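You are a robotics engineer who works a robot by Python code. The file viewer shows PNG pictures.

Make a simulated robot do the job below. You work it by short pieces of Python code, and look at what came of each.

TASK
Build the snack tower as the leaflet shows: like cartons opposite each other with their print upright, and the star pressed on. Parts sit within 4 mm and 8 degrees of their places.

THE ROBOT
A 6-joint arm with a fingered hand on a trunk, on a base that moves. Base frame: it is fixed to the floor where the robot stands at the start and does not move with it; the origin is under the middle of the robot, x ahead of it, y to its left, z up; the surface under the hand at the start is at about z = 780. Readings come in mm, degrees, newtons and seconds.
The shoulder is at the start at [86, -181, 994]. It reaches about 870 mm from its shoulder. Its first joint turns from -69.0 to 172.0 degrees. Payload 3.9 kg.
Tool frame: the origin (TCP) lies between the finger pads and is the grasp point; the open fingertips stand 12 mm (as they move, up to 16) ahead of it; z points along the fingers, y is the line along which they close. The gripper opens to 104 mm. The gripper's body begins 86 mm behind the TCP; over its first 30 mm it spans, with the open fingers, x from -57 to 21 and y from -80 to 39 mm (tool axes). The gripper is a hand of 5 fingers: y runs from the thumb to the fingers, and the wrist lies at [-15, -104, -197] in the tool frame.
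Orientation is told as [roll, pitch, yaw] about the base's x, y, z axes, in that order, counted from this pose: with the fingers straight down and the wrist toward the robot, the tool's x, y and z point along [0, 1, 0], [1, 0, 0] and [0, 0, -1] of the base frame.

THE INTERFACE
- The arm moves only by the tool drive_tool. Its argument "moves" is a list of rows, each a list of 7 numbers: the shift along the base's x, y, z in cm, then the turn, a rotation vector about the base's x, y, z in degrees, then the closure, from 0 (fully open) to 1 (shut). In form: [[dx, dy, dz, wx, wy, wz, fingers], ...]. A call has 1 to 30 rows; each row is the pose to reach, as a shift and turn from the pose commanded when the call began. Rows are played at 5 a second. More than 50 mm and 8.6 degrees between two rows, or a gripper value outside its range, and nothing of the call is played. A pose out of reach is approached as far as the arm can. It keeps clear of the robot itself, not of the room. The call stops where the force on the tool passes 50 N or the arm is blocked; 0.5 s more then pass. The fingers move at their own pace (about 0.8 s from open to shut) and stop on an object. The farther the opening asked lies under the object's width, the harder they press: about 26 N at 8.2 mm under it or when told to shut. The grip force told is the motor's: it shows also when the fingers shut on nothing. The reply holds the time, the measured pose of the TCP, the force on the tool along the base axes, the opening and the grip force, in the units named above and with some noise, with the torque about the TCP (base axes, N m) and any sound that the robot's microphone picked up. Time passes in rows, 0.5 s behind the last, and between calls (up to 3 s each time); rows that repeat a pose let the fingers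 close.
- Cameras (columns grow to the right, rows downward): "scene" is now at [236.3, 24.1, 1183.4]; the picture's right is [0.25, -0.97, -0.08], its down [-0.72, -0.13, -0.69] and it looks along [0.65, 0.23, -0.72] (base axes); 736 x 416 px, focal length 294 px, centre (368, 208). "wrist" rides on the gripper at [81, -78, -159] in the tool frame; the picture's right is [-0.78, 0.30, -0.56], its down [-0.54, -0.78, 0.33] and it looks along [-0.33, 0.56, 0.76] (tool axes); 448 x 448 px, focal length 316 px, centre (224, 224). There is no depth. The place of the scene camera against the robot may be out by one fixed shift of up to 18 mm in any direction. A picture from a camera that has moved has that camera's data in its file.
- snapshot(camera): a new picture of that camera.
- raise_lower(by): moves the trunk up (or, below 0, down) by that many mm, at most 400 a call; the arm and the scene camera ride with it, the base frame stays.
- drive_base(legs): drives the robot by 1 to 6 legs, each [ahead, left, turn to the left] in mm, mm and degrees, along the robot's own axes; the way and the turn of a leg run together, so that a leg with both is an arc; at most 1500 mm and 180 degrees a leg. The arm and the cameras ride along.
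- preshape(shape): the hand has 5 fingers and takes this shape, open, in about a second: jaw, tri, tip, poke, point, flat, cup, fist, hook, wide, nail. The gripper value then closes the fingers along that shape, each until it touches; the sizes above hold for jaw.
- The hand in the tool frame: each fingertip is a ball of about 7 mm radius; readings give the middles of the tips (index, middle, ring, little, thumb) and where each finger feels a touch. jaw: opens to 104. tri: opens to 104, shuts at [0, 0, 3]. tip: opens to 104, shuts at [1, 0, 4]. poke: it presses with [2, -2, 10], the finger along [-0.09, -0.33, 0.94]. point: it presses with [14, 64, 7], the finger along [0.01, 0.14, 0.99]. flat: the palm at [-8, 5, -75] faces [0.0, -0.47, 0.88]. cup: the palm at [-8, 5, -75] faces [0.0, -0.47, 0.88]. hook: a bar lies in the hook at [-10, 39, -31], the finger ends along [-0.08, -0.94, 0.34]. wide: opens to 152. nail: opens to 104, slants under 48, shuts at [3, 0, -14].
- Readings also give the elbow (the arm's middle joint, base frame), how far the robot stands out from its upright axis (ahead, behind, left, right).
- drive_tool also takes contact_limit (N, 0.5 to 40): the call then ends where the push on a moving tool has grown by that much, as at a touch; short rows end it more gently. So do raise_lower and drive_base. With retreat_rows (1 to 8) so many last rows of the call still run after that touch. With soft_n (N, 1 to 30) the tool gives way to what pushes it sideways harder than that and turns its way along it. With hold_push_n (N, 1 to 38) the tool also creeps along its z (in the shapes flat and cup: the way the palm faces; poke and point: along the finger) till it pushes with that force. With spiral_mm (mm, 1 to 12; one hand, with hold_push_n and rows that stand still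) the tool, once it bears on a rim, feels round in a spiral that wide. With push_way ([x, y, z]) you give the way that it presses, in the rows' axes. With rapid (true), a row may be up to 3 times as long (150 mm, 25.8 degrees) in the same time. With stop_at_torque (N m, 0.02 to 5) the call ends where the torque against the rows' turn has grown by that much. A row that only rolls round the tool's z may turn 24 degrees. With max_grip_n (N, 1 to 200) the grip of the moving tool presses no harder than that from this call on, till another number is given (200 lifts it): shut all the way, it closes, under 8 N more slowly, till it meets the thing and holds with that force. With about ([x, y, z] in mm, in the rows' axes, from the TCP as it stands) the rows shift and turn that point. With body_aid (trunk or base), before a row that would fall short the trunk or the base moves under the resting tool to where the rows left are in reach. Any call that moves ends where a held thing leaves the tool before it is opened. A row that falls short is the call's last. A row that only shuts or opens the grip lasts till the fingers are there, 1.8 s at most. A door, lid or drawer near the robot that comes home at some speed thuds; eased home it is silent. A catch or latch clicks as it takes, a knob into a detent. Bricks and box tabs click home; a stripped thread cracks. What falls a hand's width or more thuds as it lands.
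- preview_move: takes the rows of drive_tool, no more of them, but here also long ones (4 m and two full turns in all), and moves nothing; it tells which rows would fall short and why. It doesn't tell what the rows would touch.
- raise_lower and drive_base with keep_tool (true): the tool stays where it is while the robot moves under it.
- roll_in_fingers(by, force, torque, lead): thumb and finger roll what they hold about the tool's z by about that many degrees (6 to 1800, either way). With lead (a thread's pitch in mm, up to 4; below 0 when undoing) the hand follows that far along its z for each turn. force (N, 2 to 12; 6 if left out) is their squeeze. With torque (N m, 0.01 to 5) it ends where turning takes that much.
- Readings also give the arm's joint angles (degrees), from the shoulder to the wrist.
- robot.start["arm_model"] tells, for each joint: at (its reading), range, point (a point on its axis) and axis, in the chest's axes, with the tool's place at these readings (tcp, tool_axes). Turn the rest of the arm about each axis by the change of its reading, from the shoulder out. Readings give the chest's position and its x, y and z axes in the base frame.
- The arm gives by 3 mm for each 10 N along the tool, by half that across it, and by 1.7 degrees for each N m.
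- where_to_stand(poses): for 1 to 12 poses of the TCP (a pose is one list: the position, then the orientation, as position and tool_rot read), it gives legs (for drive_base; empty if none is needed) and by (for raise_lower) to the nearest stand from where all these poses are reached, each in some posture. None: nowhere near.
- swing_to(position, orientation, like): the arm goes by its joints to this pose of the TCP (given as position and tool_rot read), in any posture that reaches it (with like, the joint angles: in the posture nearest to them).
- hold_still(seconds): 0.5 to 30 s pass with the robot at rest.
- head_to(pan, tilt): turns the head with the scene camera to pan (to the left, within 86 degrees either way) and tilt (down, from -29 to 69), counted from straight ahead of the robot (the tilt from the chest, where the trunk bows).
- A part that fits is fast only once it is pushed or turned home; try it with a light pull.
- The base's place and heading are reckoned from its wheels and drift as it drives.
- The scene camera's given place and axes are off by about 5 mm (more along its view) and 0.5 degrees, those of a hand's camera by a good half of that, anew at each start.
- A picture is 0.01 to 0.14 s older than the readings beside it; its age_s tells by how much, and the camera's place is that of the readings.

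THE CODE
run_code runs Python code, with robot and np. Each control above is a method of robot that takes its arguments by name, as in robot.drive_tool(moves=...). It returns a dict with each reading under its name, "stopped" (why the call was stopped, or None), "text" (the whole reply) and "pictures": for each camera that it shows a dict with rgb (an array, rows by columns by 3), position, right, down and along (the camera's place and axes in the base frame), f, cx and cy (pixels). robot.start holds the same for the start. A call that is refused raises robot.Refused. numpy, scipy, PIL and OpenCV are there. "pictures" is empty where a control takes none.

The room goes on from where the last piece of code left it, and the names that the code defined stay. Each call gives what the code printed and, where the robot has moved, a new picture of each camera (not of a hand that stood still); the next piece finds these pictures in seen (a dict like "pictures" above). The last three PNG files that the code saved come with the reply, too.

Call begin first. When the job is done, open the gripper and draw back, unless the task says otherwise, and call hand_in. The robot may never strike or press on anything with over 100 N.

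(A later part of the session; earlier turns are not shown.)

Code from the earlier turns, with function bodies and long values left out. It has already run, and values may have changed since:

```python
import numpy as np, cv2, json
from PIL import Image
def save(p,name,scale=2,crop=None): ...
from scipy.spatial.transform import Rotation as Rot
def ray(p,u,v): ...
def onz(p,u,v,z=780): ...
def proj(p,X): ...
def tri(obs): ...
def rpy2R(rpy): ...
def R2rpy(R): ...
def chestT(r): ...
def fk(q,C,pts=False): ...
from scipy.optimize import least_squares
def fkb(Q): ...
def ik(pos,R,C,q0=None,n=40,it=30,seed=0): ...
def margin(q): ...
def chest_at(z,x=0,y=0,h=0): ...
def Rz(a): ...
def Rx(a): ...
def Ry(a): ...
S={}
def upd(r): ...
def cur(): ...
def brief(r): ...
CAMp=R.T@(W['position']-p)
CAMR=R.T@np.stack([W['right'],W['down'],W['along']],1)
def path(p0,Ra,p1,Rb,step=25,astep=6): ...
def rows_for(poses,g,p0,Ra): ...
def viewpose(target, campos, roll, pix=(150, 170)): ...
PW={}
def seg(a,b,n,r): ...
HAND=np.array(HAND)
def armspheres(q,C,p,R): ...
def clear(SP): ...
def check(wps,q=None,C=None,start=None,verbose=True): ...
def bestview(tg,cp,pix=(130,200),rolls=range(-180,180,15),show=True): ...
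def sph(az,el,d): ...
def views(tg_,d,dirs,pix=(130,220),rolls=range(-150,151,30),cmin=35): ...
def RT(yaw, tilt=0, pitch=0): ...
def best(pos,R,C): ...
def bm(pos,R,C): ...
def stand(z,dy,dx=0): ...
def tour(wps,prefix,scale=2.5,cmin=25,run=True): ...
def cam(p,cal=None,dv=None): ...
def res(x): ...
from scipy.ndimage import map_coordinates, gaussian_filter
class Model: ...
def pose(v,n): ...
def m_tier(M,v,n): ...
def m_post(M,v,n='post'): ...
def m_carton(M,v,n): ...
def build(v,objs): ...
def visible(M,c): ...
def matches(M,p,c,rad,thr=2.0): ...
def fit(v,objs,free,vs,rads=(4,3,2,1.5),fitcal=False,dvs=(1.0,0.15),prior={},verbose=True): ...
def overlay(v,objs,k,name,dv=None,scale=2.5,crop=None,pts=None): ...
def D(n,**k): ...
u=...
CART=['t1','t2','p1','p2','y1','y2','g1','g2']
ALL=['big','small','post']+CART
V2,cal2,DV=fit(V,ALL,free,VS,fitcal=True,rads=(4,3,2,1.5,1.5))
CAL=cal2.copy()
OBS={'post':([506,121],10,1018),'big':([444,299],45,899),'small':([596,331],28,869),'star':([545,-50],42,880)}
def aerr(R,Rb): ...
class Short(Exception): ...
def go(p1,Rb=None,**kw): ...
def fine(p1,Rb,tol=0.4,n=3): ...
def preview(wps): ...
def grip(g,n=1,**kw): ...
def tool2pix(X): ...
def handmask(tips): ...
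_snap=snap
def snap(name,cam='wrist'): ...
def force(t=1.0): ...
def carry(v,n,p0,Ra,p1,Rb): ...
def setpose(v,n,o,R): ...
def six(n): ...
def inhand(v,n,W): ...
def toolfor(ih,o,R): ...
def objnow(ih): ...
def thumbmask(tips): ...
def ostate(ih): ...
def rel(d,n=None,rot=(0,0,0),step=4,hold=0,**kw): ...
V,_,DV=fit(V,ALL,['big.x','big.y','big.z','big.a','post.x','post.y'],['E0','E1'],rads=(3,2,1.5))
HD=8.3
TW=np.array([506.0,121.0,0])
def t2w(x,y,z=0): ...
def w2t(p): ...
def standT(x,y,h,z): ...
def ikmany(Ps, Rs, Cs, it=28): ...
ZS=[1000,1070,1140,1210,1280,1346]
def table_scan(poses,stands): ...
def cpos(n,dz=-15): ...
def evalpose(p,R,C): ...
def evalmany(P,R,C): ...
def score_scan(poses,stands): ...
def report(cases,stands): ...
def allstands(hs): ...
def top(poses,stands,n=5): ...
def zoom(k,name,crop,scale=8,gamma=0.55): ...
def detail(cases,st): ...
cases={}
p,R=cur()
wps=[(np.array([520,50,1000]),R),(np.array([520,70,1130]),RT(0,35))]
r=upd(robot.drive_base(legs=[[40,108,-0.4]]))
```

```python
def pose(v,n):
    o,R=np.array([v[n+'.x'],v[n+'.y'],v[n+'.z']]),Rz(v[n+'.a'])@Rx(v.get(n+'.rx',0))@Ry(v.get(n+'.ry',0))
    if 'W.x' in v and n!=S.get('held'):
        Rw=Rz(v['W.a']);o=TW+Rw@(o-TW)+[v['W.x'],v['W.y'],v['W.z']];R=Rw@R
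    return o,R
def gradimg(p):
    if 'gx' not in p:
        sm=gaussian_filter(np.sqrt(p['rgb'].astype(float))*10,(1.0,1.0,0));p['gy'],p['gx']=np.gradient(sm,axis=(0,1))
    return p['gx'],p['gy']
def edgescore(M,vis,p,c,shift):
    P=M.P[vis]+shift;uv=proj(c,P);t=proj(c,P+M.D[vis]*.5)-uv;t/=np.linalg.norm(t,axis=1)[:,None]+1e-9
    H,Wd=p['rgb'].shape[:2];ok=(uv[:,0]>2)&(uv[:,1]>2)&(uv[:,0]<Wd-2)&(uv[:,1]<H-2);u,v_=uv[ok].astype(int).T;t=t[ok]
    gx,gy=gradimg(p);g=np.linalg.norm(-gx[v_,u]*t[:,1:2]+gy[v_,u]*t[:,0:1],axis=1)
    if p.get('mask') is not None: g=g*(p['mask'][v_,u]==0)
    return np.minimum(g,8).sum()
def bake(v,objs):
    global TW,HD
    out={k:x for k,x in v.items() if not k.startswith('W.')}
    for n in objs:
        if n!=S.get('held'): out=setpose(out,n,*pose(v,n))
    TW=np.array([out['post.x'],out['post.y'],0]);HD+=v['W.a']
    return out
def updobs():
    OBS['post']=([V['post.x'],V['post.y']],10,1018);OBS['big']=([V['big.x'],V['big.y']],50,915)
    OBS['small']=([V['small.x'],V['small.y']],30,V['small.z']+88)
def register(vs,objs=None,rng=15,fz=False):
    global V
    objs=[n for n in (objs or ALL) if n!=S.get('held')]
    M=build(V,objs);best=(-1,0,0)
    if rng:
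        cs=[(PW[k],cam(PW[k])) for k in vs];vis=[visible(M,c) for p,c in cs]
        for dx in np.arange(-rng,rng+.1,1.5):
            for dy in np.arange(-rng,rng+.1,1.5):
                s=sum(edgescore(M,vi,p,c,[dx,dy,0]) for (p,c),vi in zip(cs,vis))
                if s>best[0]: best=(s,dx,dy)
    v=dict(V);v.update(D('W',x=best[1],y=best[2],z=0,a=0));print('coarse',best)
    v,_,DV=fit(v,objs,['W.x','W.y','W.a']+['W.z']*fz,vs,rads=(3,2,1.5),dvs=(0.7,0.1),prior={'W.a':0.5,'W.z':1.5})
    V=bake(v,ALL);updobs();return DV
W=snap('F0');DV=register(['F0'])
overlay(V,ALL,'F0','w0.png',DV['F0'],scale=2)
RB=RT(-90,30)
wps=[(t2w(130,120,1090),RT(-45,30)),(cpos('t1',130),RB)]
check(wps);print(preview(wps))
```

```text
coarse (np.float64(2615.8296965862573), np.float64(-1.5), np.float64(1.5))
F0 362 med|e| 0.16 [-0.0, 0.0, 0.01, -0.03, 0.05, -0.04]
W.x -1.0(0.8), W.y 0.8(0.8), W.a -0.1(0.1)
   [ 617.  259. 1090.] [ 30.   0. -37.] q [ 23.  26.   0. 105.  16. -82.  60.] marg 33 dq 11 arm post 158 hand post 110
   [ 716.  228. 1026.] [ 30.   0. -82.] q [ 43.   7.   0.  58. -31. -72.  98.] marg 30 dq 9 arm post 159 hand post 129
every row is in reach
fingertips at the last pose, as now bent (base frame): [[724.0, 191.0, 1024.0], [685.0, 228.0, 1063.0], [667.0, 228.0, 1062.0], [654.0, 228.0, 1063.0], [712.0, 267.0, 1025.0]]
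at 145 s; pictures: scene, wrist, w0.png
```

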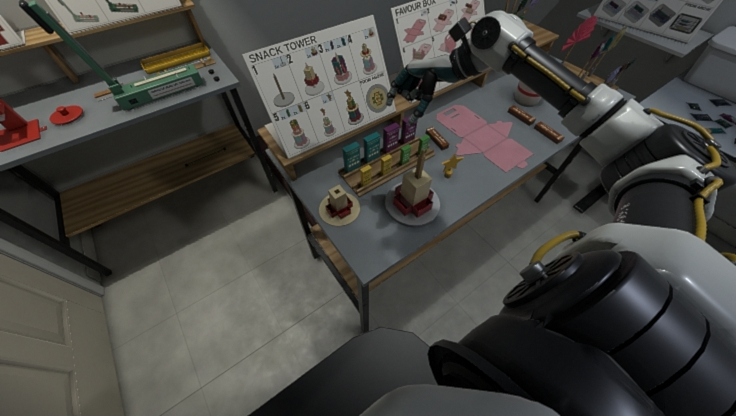

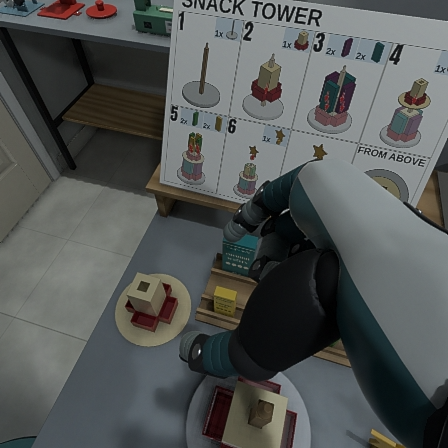

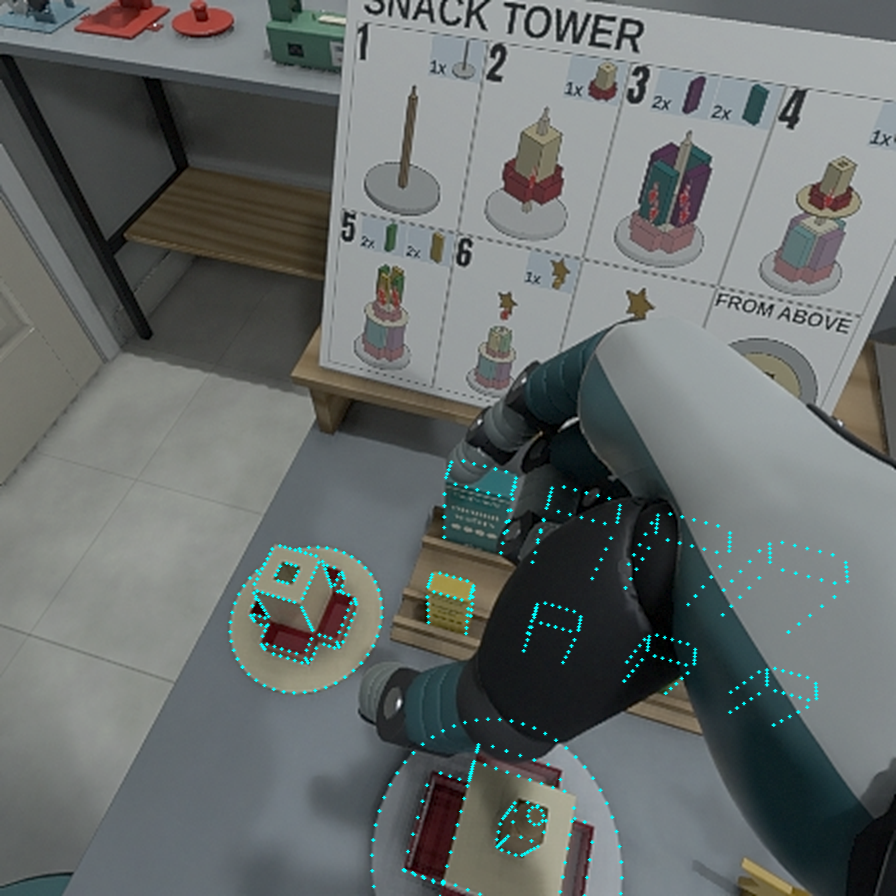

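```python
for w in wps: go(*w)
r=upd(robot.raise_lower(by=-65,keep_tool=True));print(brief(r),r['chest position'],r['stands out'])
wps=[(cpos('t1',35),RB),(cpos('t1',-14),RB)]
check(wps);print(preview(wps))
W=snap('G0')
go(*wps[0],step=15);W=snap('G1')
DV=register(['G0','G1'],rng=0)
V,_,DV=fit(V,ALL,['t1.x','t1.y','t1.a'],['G0','G1'],rads=(2,1.5))
overlay(V,ALL,'G0','w0.png',DV['G0'],scale=2);overlay(V,ALL,'G1','w1.png',DV['G1'],scale=2.5)
```

```text
go: None p [ 616.1  258.9 1090.4] err [-0.4 -0.2  0.4] rot [ 29.9   0.3 -36.3] aerr [0.1 0.3 0.5] F [0.7, -0.3, -0.1] gap 64.7 0.1 q [ 22.  26.   0. 107.  16. -83.  60.]
go: None p [ 717.8  229.8 1025.3] err [ 1.6  1.4 -1.1] rot [ 30.3  -0.2 -82.2] aerr [-0.2 -0.3 -0.4] F [0.0, -0.7, 0.3] gap 64.7 0.0 q [ 42.   7.   0.  59. -32. -73.  99.]
{'stopped': None, 'position': [719.0, 228.6, 1027.2], 'tool_rot': [30.1, -0.2, -82.1], 'contact_force': [0.1, 1.7, -0.9], 'moment': [-0.01, -0.01, -0.01], 'finger_gap': 64.7, 'grip_force': 0.1, 'joint angles': [46.3, 7.8, 0.0, 66.1, -30.3, -81.4, 92.7]} [-12.8, 529.5, 1281.2] [670.0, 320.0, 284.0, 460.0]
   [716. 228. 931.] [ 30.   0. -82.] q [ 41.   8.   0.  56. -32. -69. 101.] marg 31 dq 3 arm small 133 hand leaflet 84
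   [716. 228. 882.] [ 30.   0. -82.] q [ 40.   7.   0.  48. -34. -61. 107.] marg 30 dq 5 arm small 85 hand leaflet 58
every row is in reach
fingertips at the last pose, as now bent (base frame): [[723.0, 191.0, 878.0], [684.0, 228.0, 918.0], [666.0, 229.0, 917.0], [653.0, 228.0, 917.0], [712.0, 268.0, 879.0]]
go: None p [717.9 227.4 929.2] err [ 1.7 -1.  -2.2] rot [ 29.9  -0.2 -82.1] aerr [-0.2  0.1 -0.3] F [-0.2, -0.2, -0.3] gap 64.7 0.0 q [ 41.   7.   0.  57. -32. -69. 101.]
coarse (-1, 0, 0)
G0 90 med|e| 0.17 [0.28, -0.75, -0.6, 0.06, 0.03, -0.08]
G1 98 med|e| 0.33 [-0.19, 0.21, -0.2, 0.01, -0.0, 0.08]
W.x 2.9(0.6), W.y -0.4(0.7), W.a 0.1(0.1)
G0 92 med|e| 0.25 [0.65, -0.79, -0.71, 0.05, 0.0, -0.09]
G1 103 med|e| 0.29 [0.25, 0.16, 0.01, 0.01, -0.03, 0.03]
t1.x 718.2(0.3), t1.y 227.9(0.3), t1.a 7.5(0.7)
at 155 s; pictures: scene, wrist, w0.png, w1.png
```

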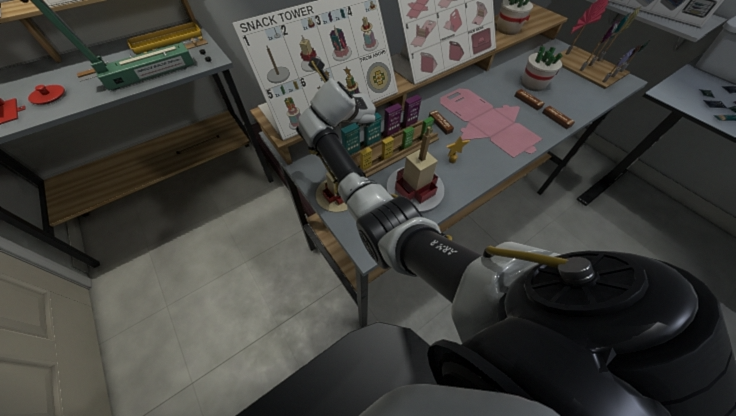

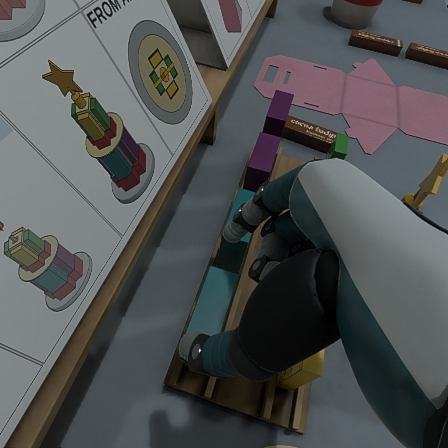

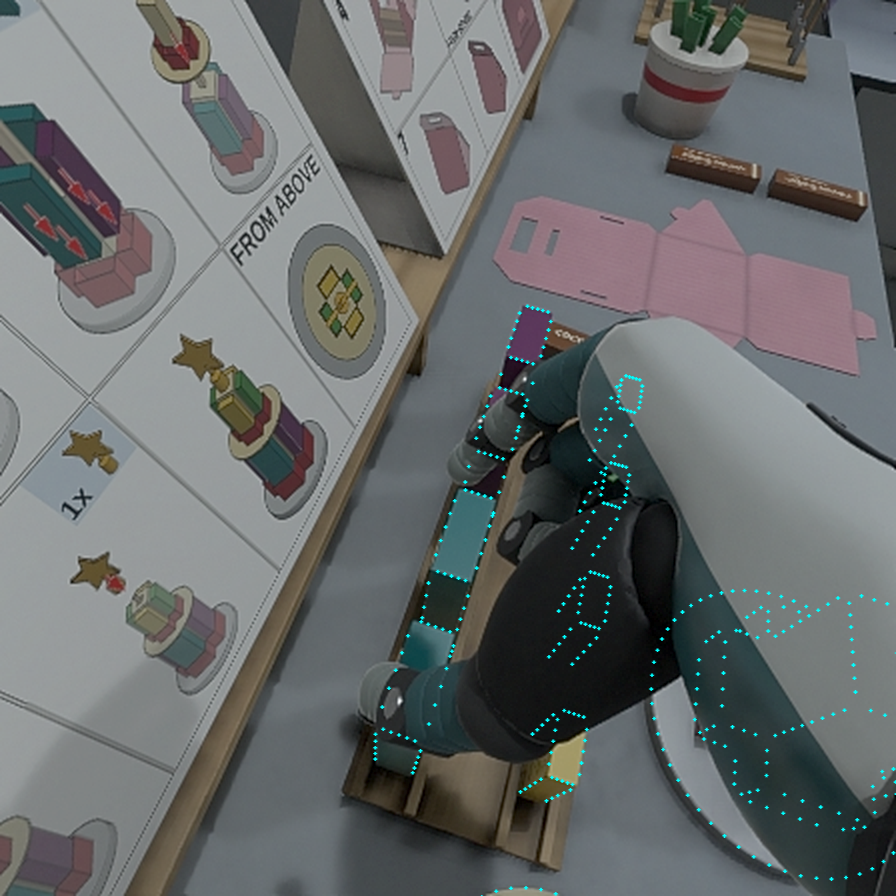

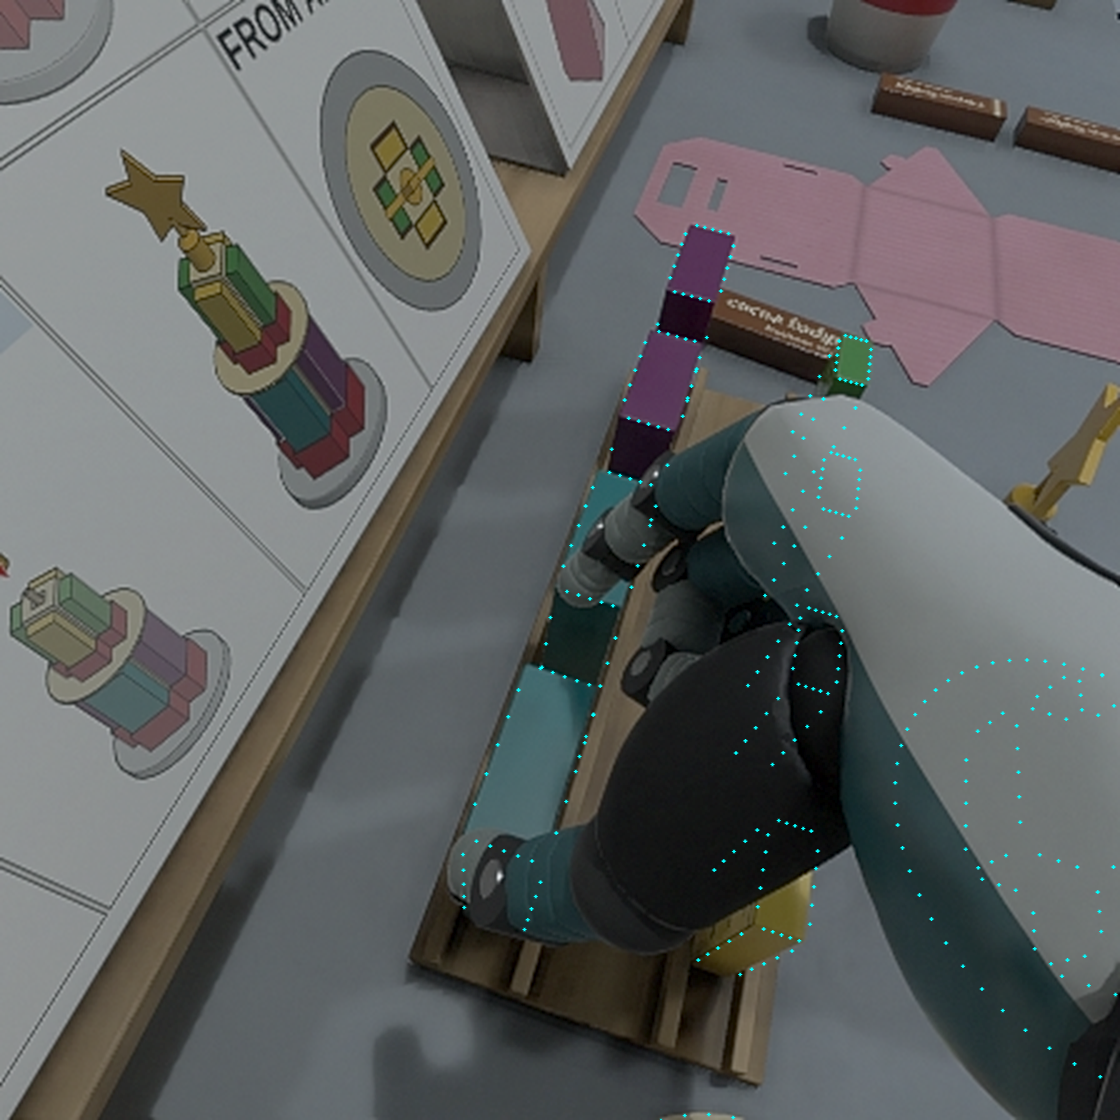

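```python
def tipzoom(k,scale=8,crop=(160,190,290,390)):
    p=PW[k];im=np.array(Image.fromarray((255*(p['rgb']/255.)**0.6).astype(np.uint8)).resize((448*scale,448*scale),Image.BICUBIC))
    for t in (p['tips'][0],p['tips'][4]):
        X=(np.array(t)-(CAMp+CAMR@CAL[:3]))@CAMR@Rot.from_rotvec(np.radians(CAL[3:])).as_matrix();uv=224+316.5*X[:2]/X[2]
        cv2.circle(im,(int(uv[0]*scale),int(uv[1]*scale)),int(316.5*7/X[2]*scale),(255,255,0),1,cv2.LINE_AA)
    return im[crop[1]*scale:crop[3]*scale,crop[0]*scale:crop[2]*scale]
offs=np.array([PW[k]['tR'].T@(PW[k]['position']-PW[k]['tp']) for k in PW if PW[k]['rgb'].shape[1]==448]);print(offs,offs.mean(0),offs.std(0))
rots=np.array([np.degrees(Rot.from_matrix(CAMR.T@PW[k]['tR'].T@np.stack([PW[k]['right'],PW[k]['down'],PW[k]['along']],1)).as_rotvec()) for k in PW if PW[k]['rgb'].shape[1]==448]);print(np.round(rots.mean(0),2).tolist(),np.round(rots.std(0),2).tolist())
CAMp=offs.mean(0);CAMR=CAMR@Rot.from_rotvec(np.radians(rots.mean(0))).as_matrix()
Image.fromarray(np.hstack([tipzoom('G0',6),tipzoom('F0',6)])).save('w.png')
```

```text
[[  80.   -78.4 -159.3]
 [  79.5  -76.7 -159.2]
 [  80.6  -77.9 -159.2]
 [  79.7  -77.5 -158.8]
 [  80.9  -78.2 -158.1]
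 [  80.8  -77.8 -159.1]
 [  79.3  -76.8 -159.3]
 [  81.1  -77.7 -159.5]
 [  80.3  -79.6 -158.3]
 [  79.9  -79.4 -160.4]
 [  80.5  -78.5 -159.7]
 [  81.4  -78.4 -158.8]
 [  81.4  -78.2 -157.7]
 [  81.3  -78.1 -157.6]
 [  81.2  -76.9 -159.3]
 [  80.3  -78.5 -158.8]
 [  81.8  -77.8 -159.7]
 [  81.6  -79.  -161.2]
 [  80.8  -77.9 -158. ]
 [  80.3  -78.7 -158.9]
 [  81.8  -78.  -160. ]
 [  80.8  -76.5 -156.9]
 [  81.2  -76.6 -159.5]] [  80.7  -78.  -159. ] [0.7 0.8 0.9]
[0.07, -0.1, 0.04] [0.07, 0.09, 0.08]
at 155 s; pictures: w.png
```

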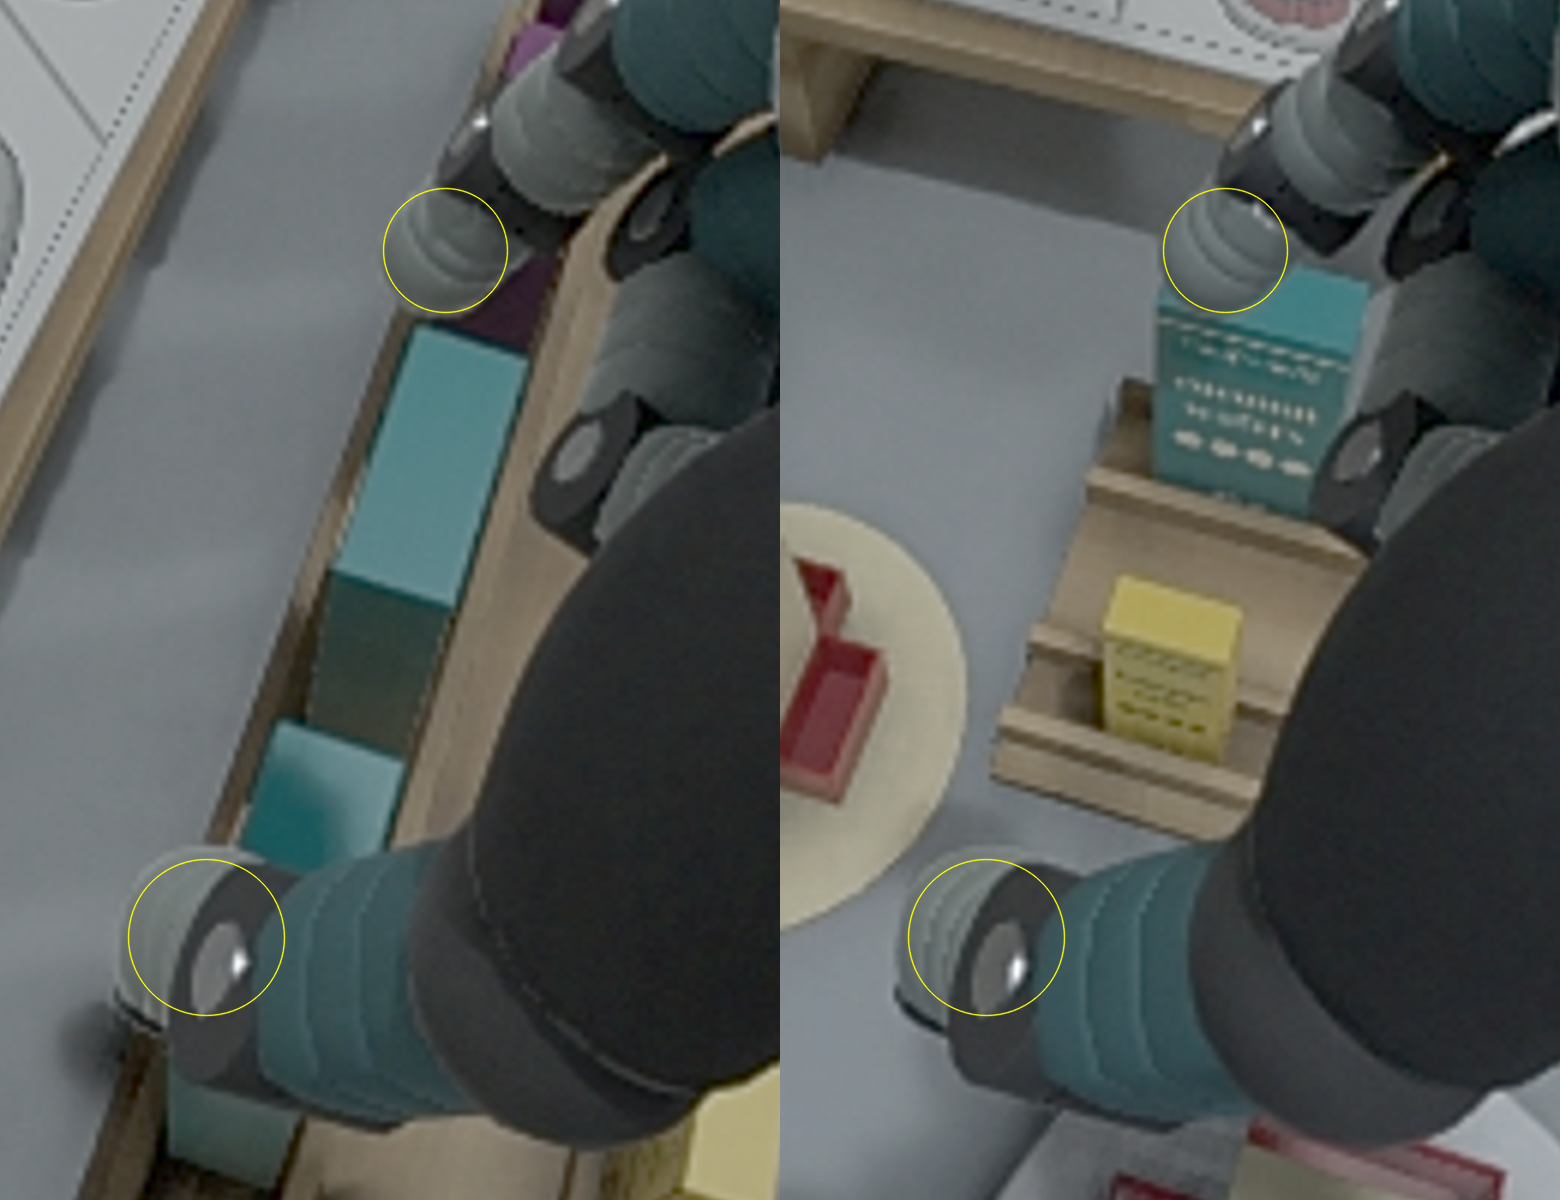

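```python
def fromtool(p):
    q=dict(p);Rc=p['tR']@CAMR;q.update(position=p['tp']+p['tR']@CAMp,right=Rc[:,0],down=Rc[:,1],along=Rc[:,2]);return q
V0=dict(V2);V0.update(D('big',pw=57.9,d=26))
ks=['A0','A1','A2','B0','B1','C0','C1','C2','D1','D2','D3','E0','E1']
for k in ks: PW[k+'t']=fromtool(PW[k])
ob=['small','post']+CART
for suf in ['','t']:
    out=[]
    for k in ks:
        _,_,DV=fit(V0,ob,['BC.h'],[k+suf],rads=(3,2),dvs=(3,0.01),verbose=False)
        c=cam(PW[k+suf]);out.append(np.stack([c['right'],c['down'],c['along']],1)@DV[k+suf][:3])
    out=np.array(out);print(suf,out.T,out.std(0))
```

```text
[[-0.5  0.3 -0.2  0.9  0.2  0.9  0.3  0.7  1.2 -0.7  0.3  0.5 -0.1]
 [-0.9  0.6  0.   0.3  0.7 -0.7 -1.7 -1.4  0.1 -0.9 -0.2  0.1  0.3]
 [-0.1  0.7  0.7  0.7 -0.5  0.1  0.7  0.6 -0.  -1.6 -1.1  1.   0.8]] [0.6 0.7 0.8]
t [[-0.3  0.3  0.1 -0.  -0.2  0.6 -0.2  0.6  0.3 -0.8 -0.2  0.4 -0.9]
 [-1.4  0.8  0.7  0.2 -1.1 -1.1 -1.5 -0.5  0.2  0.2 -0.8  0.3  0.3]
 [-0.4  0.8  0.3  0.4 -0.7  0.7  1.   0.5 -0.4  0.1  1.7  0.   0.5]] [0.5 0.8 0.6]
at 155 s; pictures: none, as the robot has not moved
```

```python
def snap(name,cam='wrist'):
    p=_snap(name,cam)
    if cam=='wrist':
        p['tips']=S['r']['fingertips'];p['mask']=handmask(p['tips'])
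        Rc=np.stack([p['right'],p['down'],p['along']],1);Rt=Rot.from_matrix([Rc@CAMR.T,p['tR']]).mean().as_matrix()
        tp=(p['position']-Rc@CAMR.T@CAMp+p['tp'])/2
        p['tp'],p['tR']=tp,Rt;p.update(fromtool(p))
    return p
def graspat(n,R,depth=13,out=0.5,side=0):
    o,Rc=pose(V,n);return o+Rc@[-out,side,-depth]-R@[0,-0.5,3.2]
RB=RT(-90,30);pg=graspat('t1',RB)
r=go(pg+[0,0,22],RB,step=8,contact_limit=3)
r=go(pg,RB,step=5,contact_limit=3)
W=snap('G2');W['mask']=handmask(W['tips'])
V,_,DV=fit(V,ALL,['t1.x','t1.y','t1.z'],['G2'],rads=(3,2,1.5),dvs=None,prior={'t1.z':1})
print('wanted shift',graspat('t1',RB)-W['tp'])
overlay(V,ALL,'G2','w.png',scale=3,crop=(100,120,350,448))
```

```text
go: None p [714.7 227.9 907.5] err [-1.5  0.8 -0.6] rot [ 30.   -0.1 -81.7] aerr [-0.1 -0.  -0. ] F [0.8, 0.2, -1.1] gap 64.7 0.0 q [ 40.   7.   0.  55. -33. -66. 103.]
go: None p [716.7 226.8 887.1] err [ 0.5 -0.3  1. ] rot [ 30.1   0.4 -81.7] aerr [ 0.4 -0.  -0. ] F [0.0, -0.1, 0.1] gap 64.7 0.0 q [ 40.   7.   0.  50. -34. -63. 105.]
G2 131 med|e| 0.54 [0.0, 0.0, 0.0, 0.0, 0.0, 0.0]
t1.x 718.3(0.2), t1.y 228.8(0.3), t1.z 896.0(0.9)
wanted shift [-1.   0.3 -1.9]
at 158 s; pictures: scene, wrist, w.png
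```

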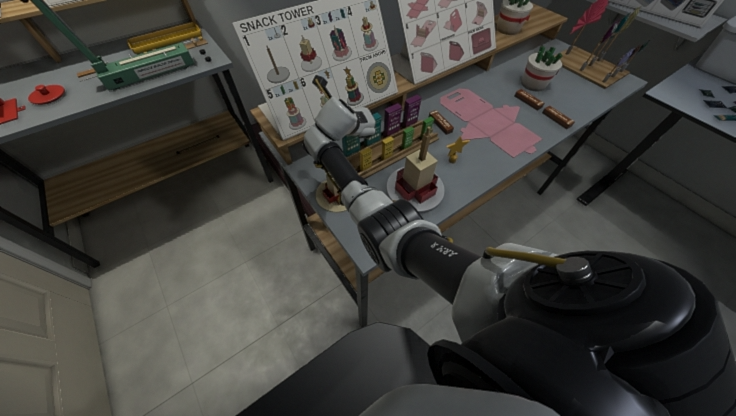

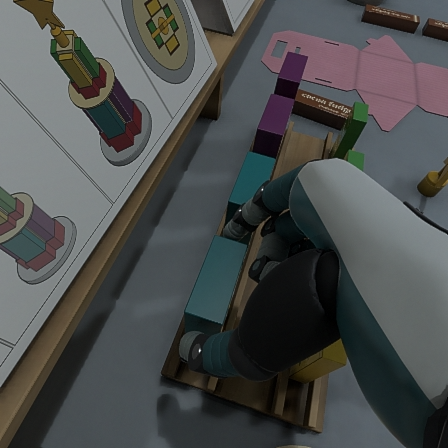

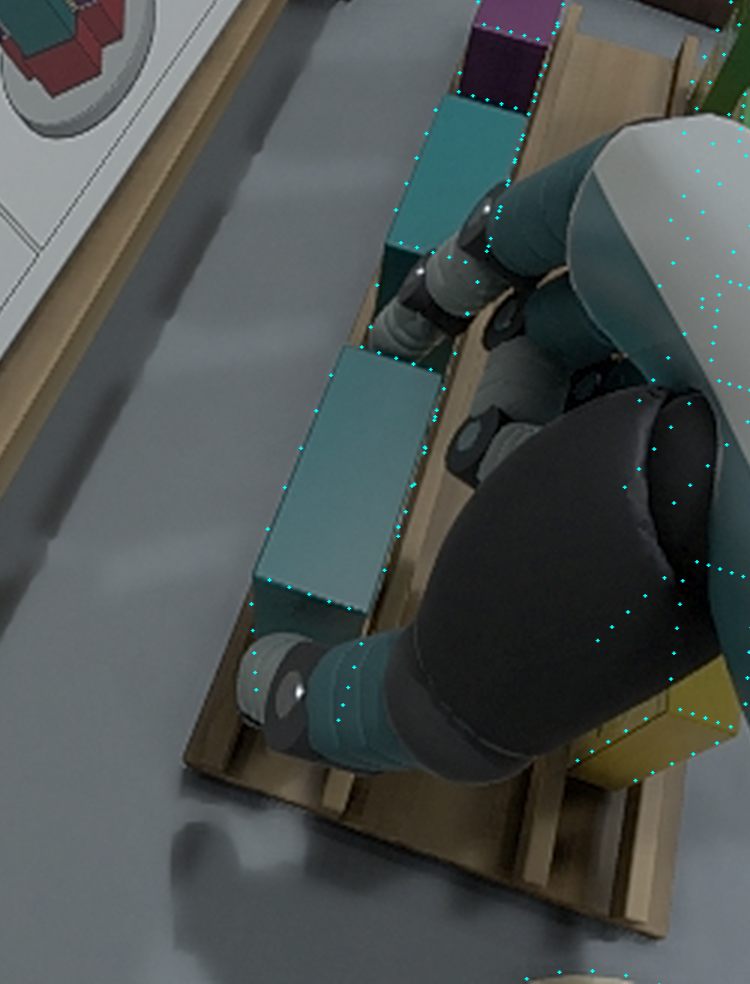

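```python
rel([-1,0.3,-2],n=1,hold=1)
r=grip(1.0,4,max_grip_n=10)
W=snap('G3');V['BC.h']=112
p,R=cur()
r=go(p+[0,0,25],R,step=5,contact_limit=5);print(force())
W=snap('G4')
r=go(p+[0,0,130],R,step=15);print(force())
W=snap('G5');S['held']='t1'
Vh=carry(V,'t1',PW['G3']['tp'],PW['G3']['tR'],W['tp'],W['tR'])
overlay(Vh,ALL,'G5','w.png',scale=3,crop=(100,120,350,448))
sc=snap('G5s','scene');save(sc,'s.png',5,(280,40,480,240))
```

```text
grip None gap 45.7 gf 9.6 F [0.0, 0.0, 0.1] tips [[1.7, 29.0, 3.9], [-8.5, -3.6, -55.2], [-25.3, -6.8, -63.0], [-36.2, -7.3, -67.3], [0.4, -31.8, 3.6]] ['touch: [[1.0, 24.6, 3.7], -, -, -, [0.2, -27.0, 2.9]]']
go: None p [715.  229.1 909.4] err [-0.8  0.  -1.7] rot [ 30.2   0.4 -81.7] aerr [0. 0. 0.] F [-0.6, -0.3, -0.8] gap 45.7 9.9 q [ 40.   8.   0.  55. -32. -66. 103.]
[-0.1 -0.2 -0.3]
go: None p [ 717.3  227.9 1016.8] err [ 1.5 -1.2  0.7] rot [ 30.2   0.4 -81.7] aerr [0. 0. 0.] F [-0.5, -0.7, -0.2] gap 45.7 9.8 q [ 45.   8.   0.  67. -29. -81.  93.]
[-0.2  0.1 -0.5]
at 168 s; pictures: scene, wrist, w.png, s.png
```

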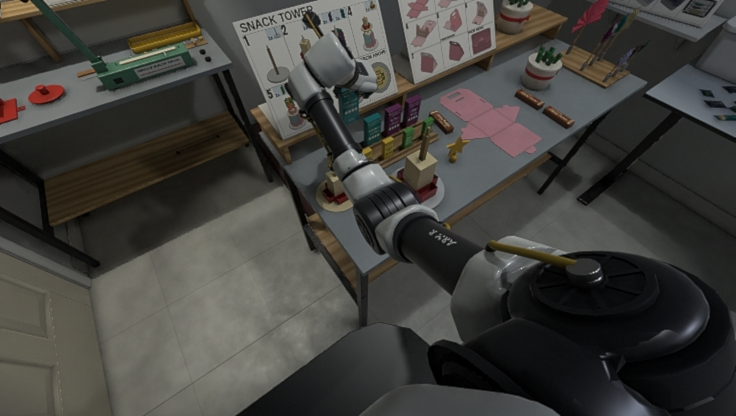

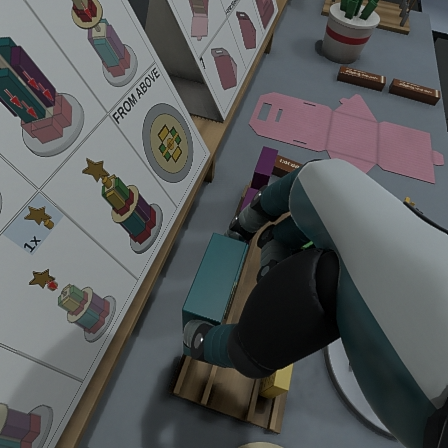

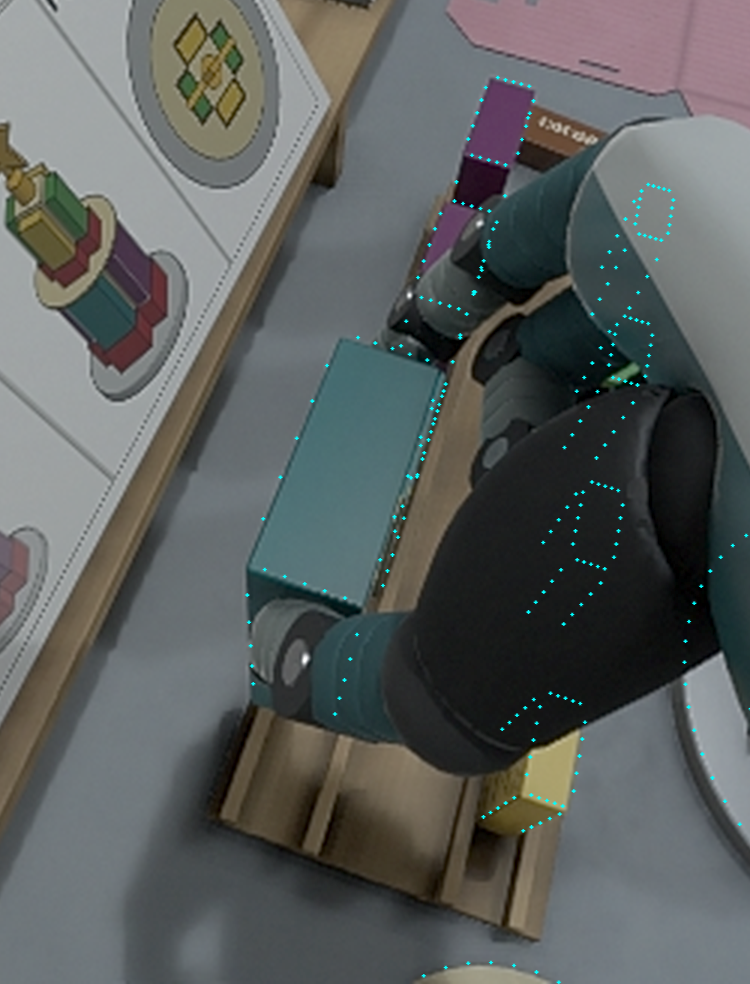

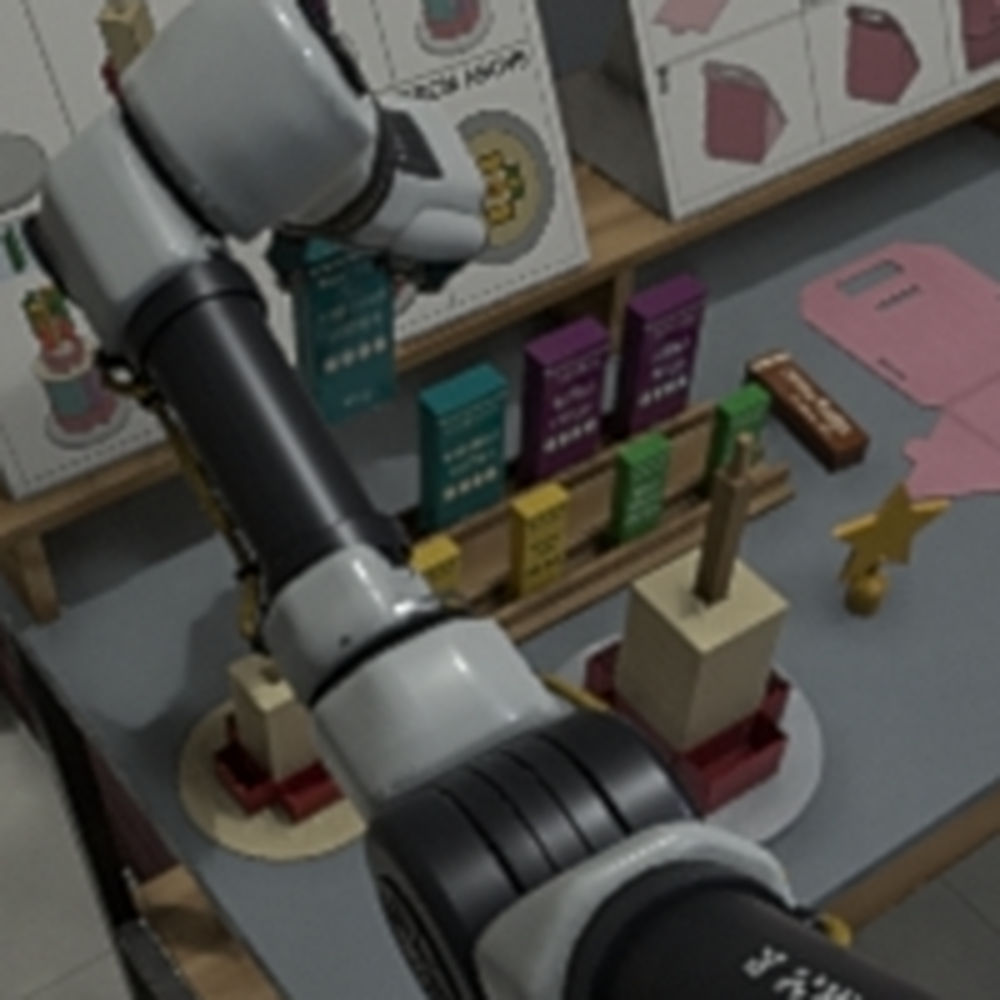

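```python
W=PW['G5'];W['mask']=thumbmask(W['tips'])
Vh,_,DV=fit(Vh,['t1'],six('t1'),['G5'],rads=(3,2,1.5),dvs=None,prior={'t1.ry':1.5,'t1.rx':1,'t1.z':1.5})
IH=inhand(Vh,'t1',W);print(IH[0],ostate(IH))
r=upd(robot.raise_lower(by=64,keep_tool=True));print(brief(r))
wps=[(t2w(120,150,1060),RT(-90,30)),(t2w(0,150,1090),RT(-45,30)),(t2w(-20,130,1100),RT(10,30))]
check(wps);print(preview(wps))
for w in wps: go(*w,step=20,astep=5)
robot.head_to(pan=-35,tilt=48)
sc=snap('H0s','scene');W=snap('H0')
Vh=setpose(V,'t1',*objnow(IH))
u=proj(sc,objnow(IH)[0])[0].astype(int);overlay(Vh,ALL,'H0s','s.png',scale=6,crop=(u[0]-90,u[1]-40,u[0]+90,u[1]+150))
```

```text
G5 26 med|e| 0.11 [0.0, 0.0, 0.0, 0.0, 0.0, 0.0]
t1.x 719.5(0.2), t1.y 229.1(0.4), t1.z 1026.7(0.9), t1.a 8.3(0.5), t1.rx 0.4(0.6), t1.ry -0.5(0.3)
[ 6.6 -0.6 -6.7] ([719.6, 228.8, 1025.7], [8.2, 0.4, -0.5])
{'stopped': None, 'position': [716.9, 226.7, 1016.2], 'tool_rot': [30.1, 0.4, -81.7], 'contact_force': [0.1, 0.4, -0.2], 'moment': [-0.01, -0.01, -0.01], 'finger_gap': 45.5, 'grip_force': 10.2, 'joint angles': [41.4, 7.8, 0.0, 59.6, -30.6, -72.3, 98.4]}
   [ 605.  287. 1060.] [ 30.   0. -82.] q [ 27.  -1.   0.  94. -38. -91.  89.] marg 22 dq 7 arm post 172 hand post 100
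   [ 486.  270. 1090.] [ 30.   0. -37.] q [ -8.  50.   0. 135.  22. -78.  88.] marg 9 dq 17 arm post 199 hand post 82
  no ik at [ 484.5  267.5 1091. ] [ 30.    0.  -31.2]
would fall short: row 3 (row 3: the arm can't take that pose from this posture; short by 29.0 mm and 51.0 degrees; the last pose is in reach with the trunk moved by -300.0 mm; with body_aid the robot looks for a place from which the rows are in reach)
fingertips at the last pose, as now bent (base frame): [[496.0, 259.0, 1099.0], [478.0, 212.0, 1147.0], [482.0, 194.0, 1146.0], [485.0, 182.0, 1145.0], [438.0, 239.0, 1099.0]]
go: None p [ 604.7  287.2 1062. ] err [-0.3  0.1  2. ] rot [ 30.    0.  -81.6] aerr [-0.   0.   0.1] F [-0.5, 0.4, -1.2] gap 45.5 10.1 q [ 27.  -1.   0.  95. -38. -91.  89.]
go: None p [ 486.4  270.3 1089.1] err [ 0.2  0.6 -0.9] rot [ 30.2  -0.3 -36.6] aerr [-0.  -0.4  0.1] F [0.2, 0.7, 0.0] gap 45.1 10.8 q [ -7.  48.   0. 136.  21. -79.  87.]
go: None p [ 485.   267.6 1090.3] err [15.7 20.6 -9.7] rot [ 29.8  -0.3 -31.5] aerr [ -0.2  -0.3 -49.8] F [-0.5, 0.2, 0.4] gap 45.5 10.1 q [-19.  71.   0. 135.  25. -61. 102.]
t: 175.5
position: [485.0, 267.6, 1090.3]
tool_rot: [29.8, -0.3, -31.5]
contact_force: [-0.5, 0.2, 0.4]
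moment: [-0.01, 0.0, 0.0]
finger_gap: 45.5
grip_force: 10.1
shape: tip
fingertips: [[1.7, 29.0, 3.9], [-8.7, -2.9, -57.6], [-24.8, -4.5, -66.6], [-37.2, -5.5, -71.1], [-0.1, -32.4, 2.9]]
touch: [[1.0, 25.3, 4.1], -, -, -, [0.5, -27.4, 2.9]]
joint angles: [-18.9, 71.4, 0.0, 135.1, 25.1, -60.8, 102.5]
elbow: [84.0, 49.9, 1237.0]
out of reach, approached as far as the arm can: row 2 (row 2: the arm can't take that pose from this posture; short by 3.0 mm and 5.0 degrees)
joints allow a turn about the tool's z of: [0.0, 0.0]
trunk travel left (down, up): [-448.0, 9.0]
robot x, y, heading: [9.5, 535.2, 8.3]
stands out: [469.0, 320.0, 284.0, 578.0]
chest position: [-19.0, 527.8, 1345.2]
chest axes: [[0.9899, 0.1418, -0.0006], [-0.1418, 0.9899, 0.0035], [0.001, -0.0034, 1.0]]
head pan, tilt: [-35.1, 55.0]
Traceback (most recent call last):
  File "code53", line 8, in <module>
    for w in wps: go(*w,step=20,astep=5)
                  ~~^^^^^^^^^^^^^^^^^^^^
  File "code27", line 11, in go
    print(r['text']);raise Short()
                     ^^^^^^^^^^^^^
Short
at 176 s; pictures: scene, wrist
```

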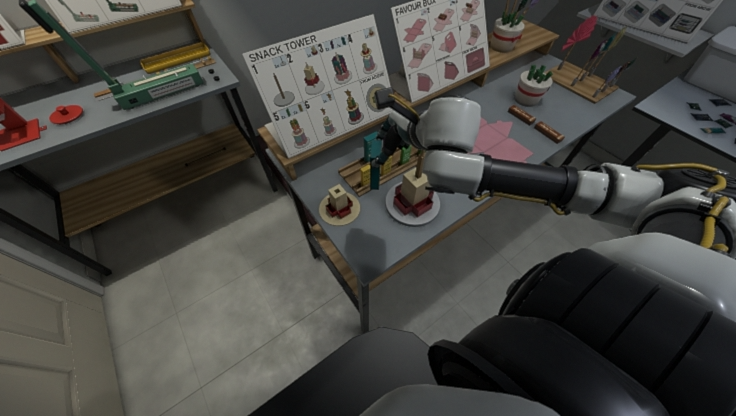

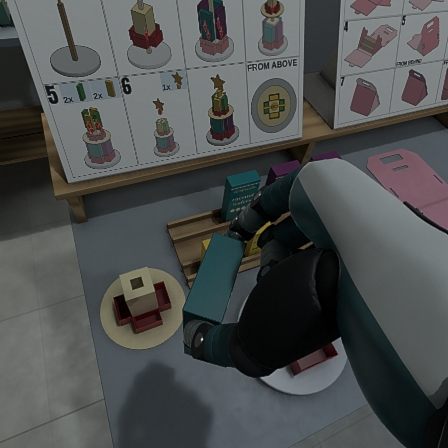

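```python
def run(wps,cmin=15,mmin=2,dqmax=16,dry=False,**kw):
    wps=[(np.array(w[0],float),w[1]) for w in wps]
    res=check(wps);pv=preview(wps)
    if res is None or min(x[1] for x in res)<mmin or max(x[2] for x in res)>dqmax or min(min(x[3],x[4]) for x in res)<cmin or not pv.startswith('every row'):
        print(pv.split('\n')[0]);raise Short('not run')
    if dry: return
    kw.setdefault('step',20);kw.setdefault('astep',5)
    for w in wps: r=go(*w,quiet=True,**kw)
    print('at',cur()[0],np.array(r['tool_rot']),np.round(r['joint angles']),'gap',r['finger_gap'])
SCAL=np.zeros(6);SSH=np.zeros(3)
_cam=cam
def cam(p,cal=None,dv=None):
    if p['rgb'].shape[1]!=448:
        q=_cam(p,None,SCAL);q['position']=q['position']+SSH
        return _cam(q,None,dv)
    return _cam(p,cal,dv)
sc=snap('H0s','scene');W=snap('H0')
# coarse: scene camera shift from the static parts
M=build(V,[n for n in ALL if n!='t1']);c=cam(sc);vis=visible(M,c);best=(-1,)
for dx in np.arange(-24,24.1,2):
    for dy in np.arange(-24,24.1,2):
        s=edgescore(M,vis,sc,c,[dx,dy,0])
        if s>best[0]: best=(s,dx,dy)
print(best);SSH=-np.array([best[1],best[2],0.])
Vh=setpose(V,'t1',*objnow(IH))
u=proj(cam(sc),objnow(IH)[0])[0].astype(int);overlay(Vh,ALL,'H0s','s.png',scale=7,crop=(u[0]-70,u[1]-30,u[0]+80,u[1]+100))
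```

```text
(np.float64(4174.813675334651), np.float64(-20.0), np.float64(8.0))
at 177 s; pictures: scene, wrist, s.png
```

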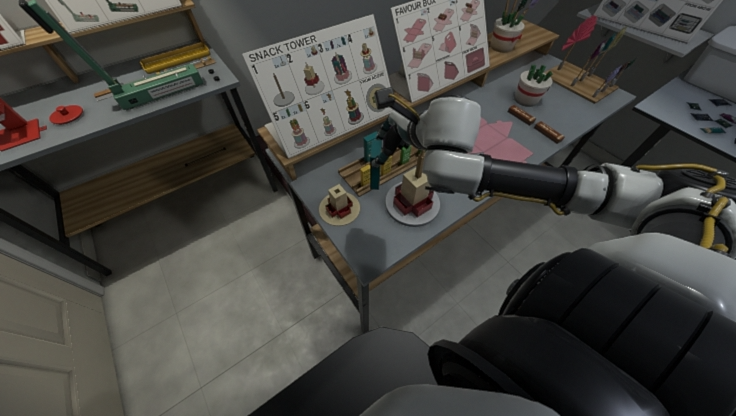

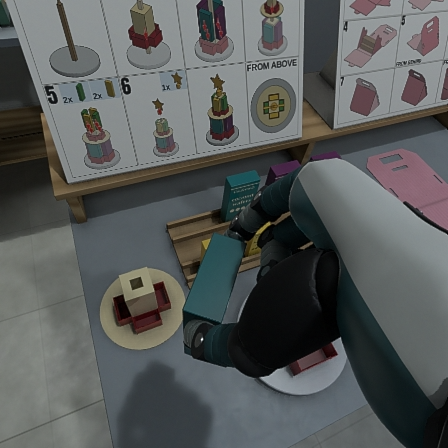

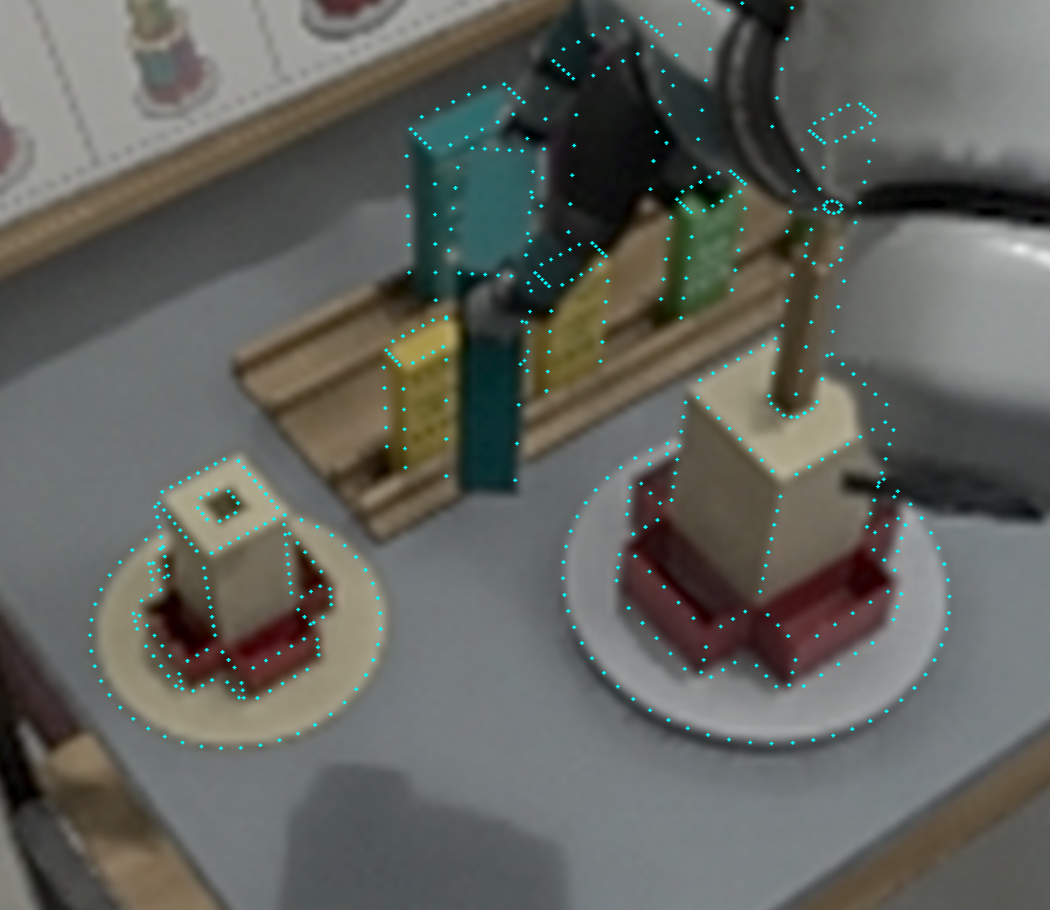

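```python
import inspect
def fit(v,objs,free,vs,rads=(4,3,2,1.5),dvs=(1.0,0.15),sdvs=(3,0.2),prior={},verbose=True,DV0=None):
    v=dict(v);DV={k:np.zeros(6) for k in vs};nf=len(free);vinit=dict(v)
    if DV0: DV.update({k:DV0[k] for k in vs if k in DV0})
    sig={k:np.repeat((dvs or (1e-3,1e-4)) if PW[k]['rgb'].shape[1]==448 else sdvs,3) for k in vs}
    for rad in rads:
        M=build(v,objs);mt={k:matches(M,PW[k],cam(PW[k],None,DV[k]),rad if PW[k]['rgb'].shape[1]==448 else max(1.25,rad*0.6)) for k in vs}
        def unpack(x):
            vv=dict(v);vv.update(zip(free,x[:nf]))
            return vv,{k:x[nf+6*j:nf+6*j+6]*sig[k] for j,k in enumerate(vs)}
        cache={}
        def rs(x):
            vv,dv=unpack(x);key=x[:nf].tobytes()
            if key not in cache: cache[key]=build(vv,objs).P
            P=cache[key];out=[]
            for k in vs:
                idx,q,nr=mt[k]
                e=((proj(cam(PW[k],None,dv[k]),P[idx])-q)*nr).sum(1) if len(idx) else np.zeros(0)
                out.append(np.sign(e)*np.sqrt(np.log1p((e/0.5)**2))*0.7)
            out.append(x[nf:]);out.append(np.array([(vv[k]-vinit[k])/prior.get(k,30) for k in free]))
            return np.concatenate(out)
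        o=least_squares(rs,np.r_[[v[k] for k in free],np.concatenate([DV[k]/sig[k] for k in vs])],max_nfev=12)
        v,DV=unpack(o.x)
    M=build(v,objs)
    if verbose:
        for k in vs:
            idx,q,nr=mt[k];e=((proj(cam(PW[k],None,DV[k]),M.P[idx])-q)*nr).sum(1) if len(idx) else np.zeros(1)
            print(k,len(idx),'held pts',int((M.tag[idx]==S.get('held','')).sum()),'med|e| %.2f'%np.median(np.abs(e)),np.round(DV[k],2).tolist())
        sd=np.sqrt(np.diag(np.linalg.pinv(o.jac.T@o.jac)))
        print(', '.join('%s %.1f(%.1f)'%(k,v[k],s_) for k,s_ in zip(free,sd)))
    return v,None,DV
def scenemask(p,r=None):
    r=r or S['r'];m=np.zeros(p['rgb'].shape[:2],np.uint8);pp,R=np.array(r['position']),rpy2R(r['tool_rot'])
    A,H=armspheres(np.array(r['joint angles']),chestT(r),pp,R);c=cam(p);tips=np.array(r['fingertips'])
    Hs=[h for h in HAND if h[2]<-80]+seg([10,25,-90],tips[0]+[0,14,-40],4,10)+seg(tips[0]+[0,14,-40],tips[0],5,8)+seg([0,-55,-80],tips[4]+[0,-12,-30],4,15)+seg(tips[4]+[0,-12,-30],tips[4],4,9)
    for k,x in zip((1,2,3),(-8,-28,-46)): Hs+=seg([x,25,-90],[x,28,-45],3,11)+seg([x,28,-45],tips[k],3,10)
    Hs=np.array(Hs);Hs[:,:3]=Hs[:,:3]@R.T+pp
    for s in np.vstack([A,Hs]):
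        d=(s[:3]-c['position'])@c['along']
        if d>60: u=proj(c,s[:3])[0];cv2.circle(m,(int(u[0]),int(u[1])),int(c['f']*s[3]/d+1),1,-1)
    return m
PW['H0s']['mask']=scenemask(PW['H0s'])
STAT=[n for n in ALL if n!='t1']
_,_,DV=fit(V,STAT,['SC.h'],['sc2','G5s','H0s'],rads=(5,4,3,2,2),sdvs=(10,0.6))
for k in DV:
    c=cam(PW[k]);print(k,np.stack([c['right'],c['down'],c['along']],1)@DV[k][:3]+SSH)
```

```text
sc2 586 held pts 0 med|e| 0.23 [-5.17, 0.59, -14.22, 0.02, 0.28, 0.05]
G5s 537 held pts 0 med|e| 0.25 [-4.66, 0.74, -14.84, -0.03, 0.23, 0.09]
H0s 407 held pts 0 med|e| 0.23 [-2.78, 1.91, -13.5, 0.05, 0.09, 0.06]
SC.h 80.0(30.0)
sc2 [15.3  1.8 10.5]
G5s [14.2  0.3 11.8]
H0s [13.  -1.3 10. ]
at 177 s; pictures: none, as the robot has not moved
```

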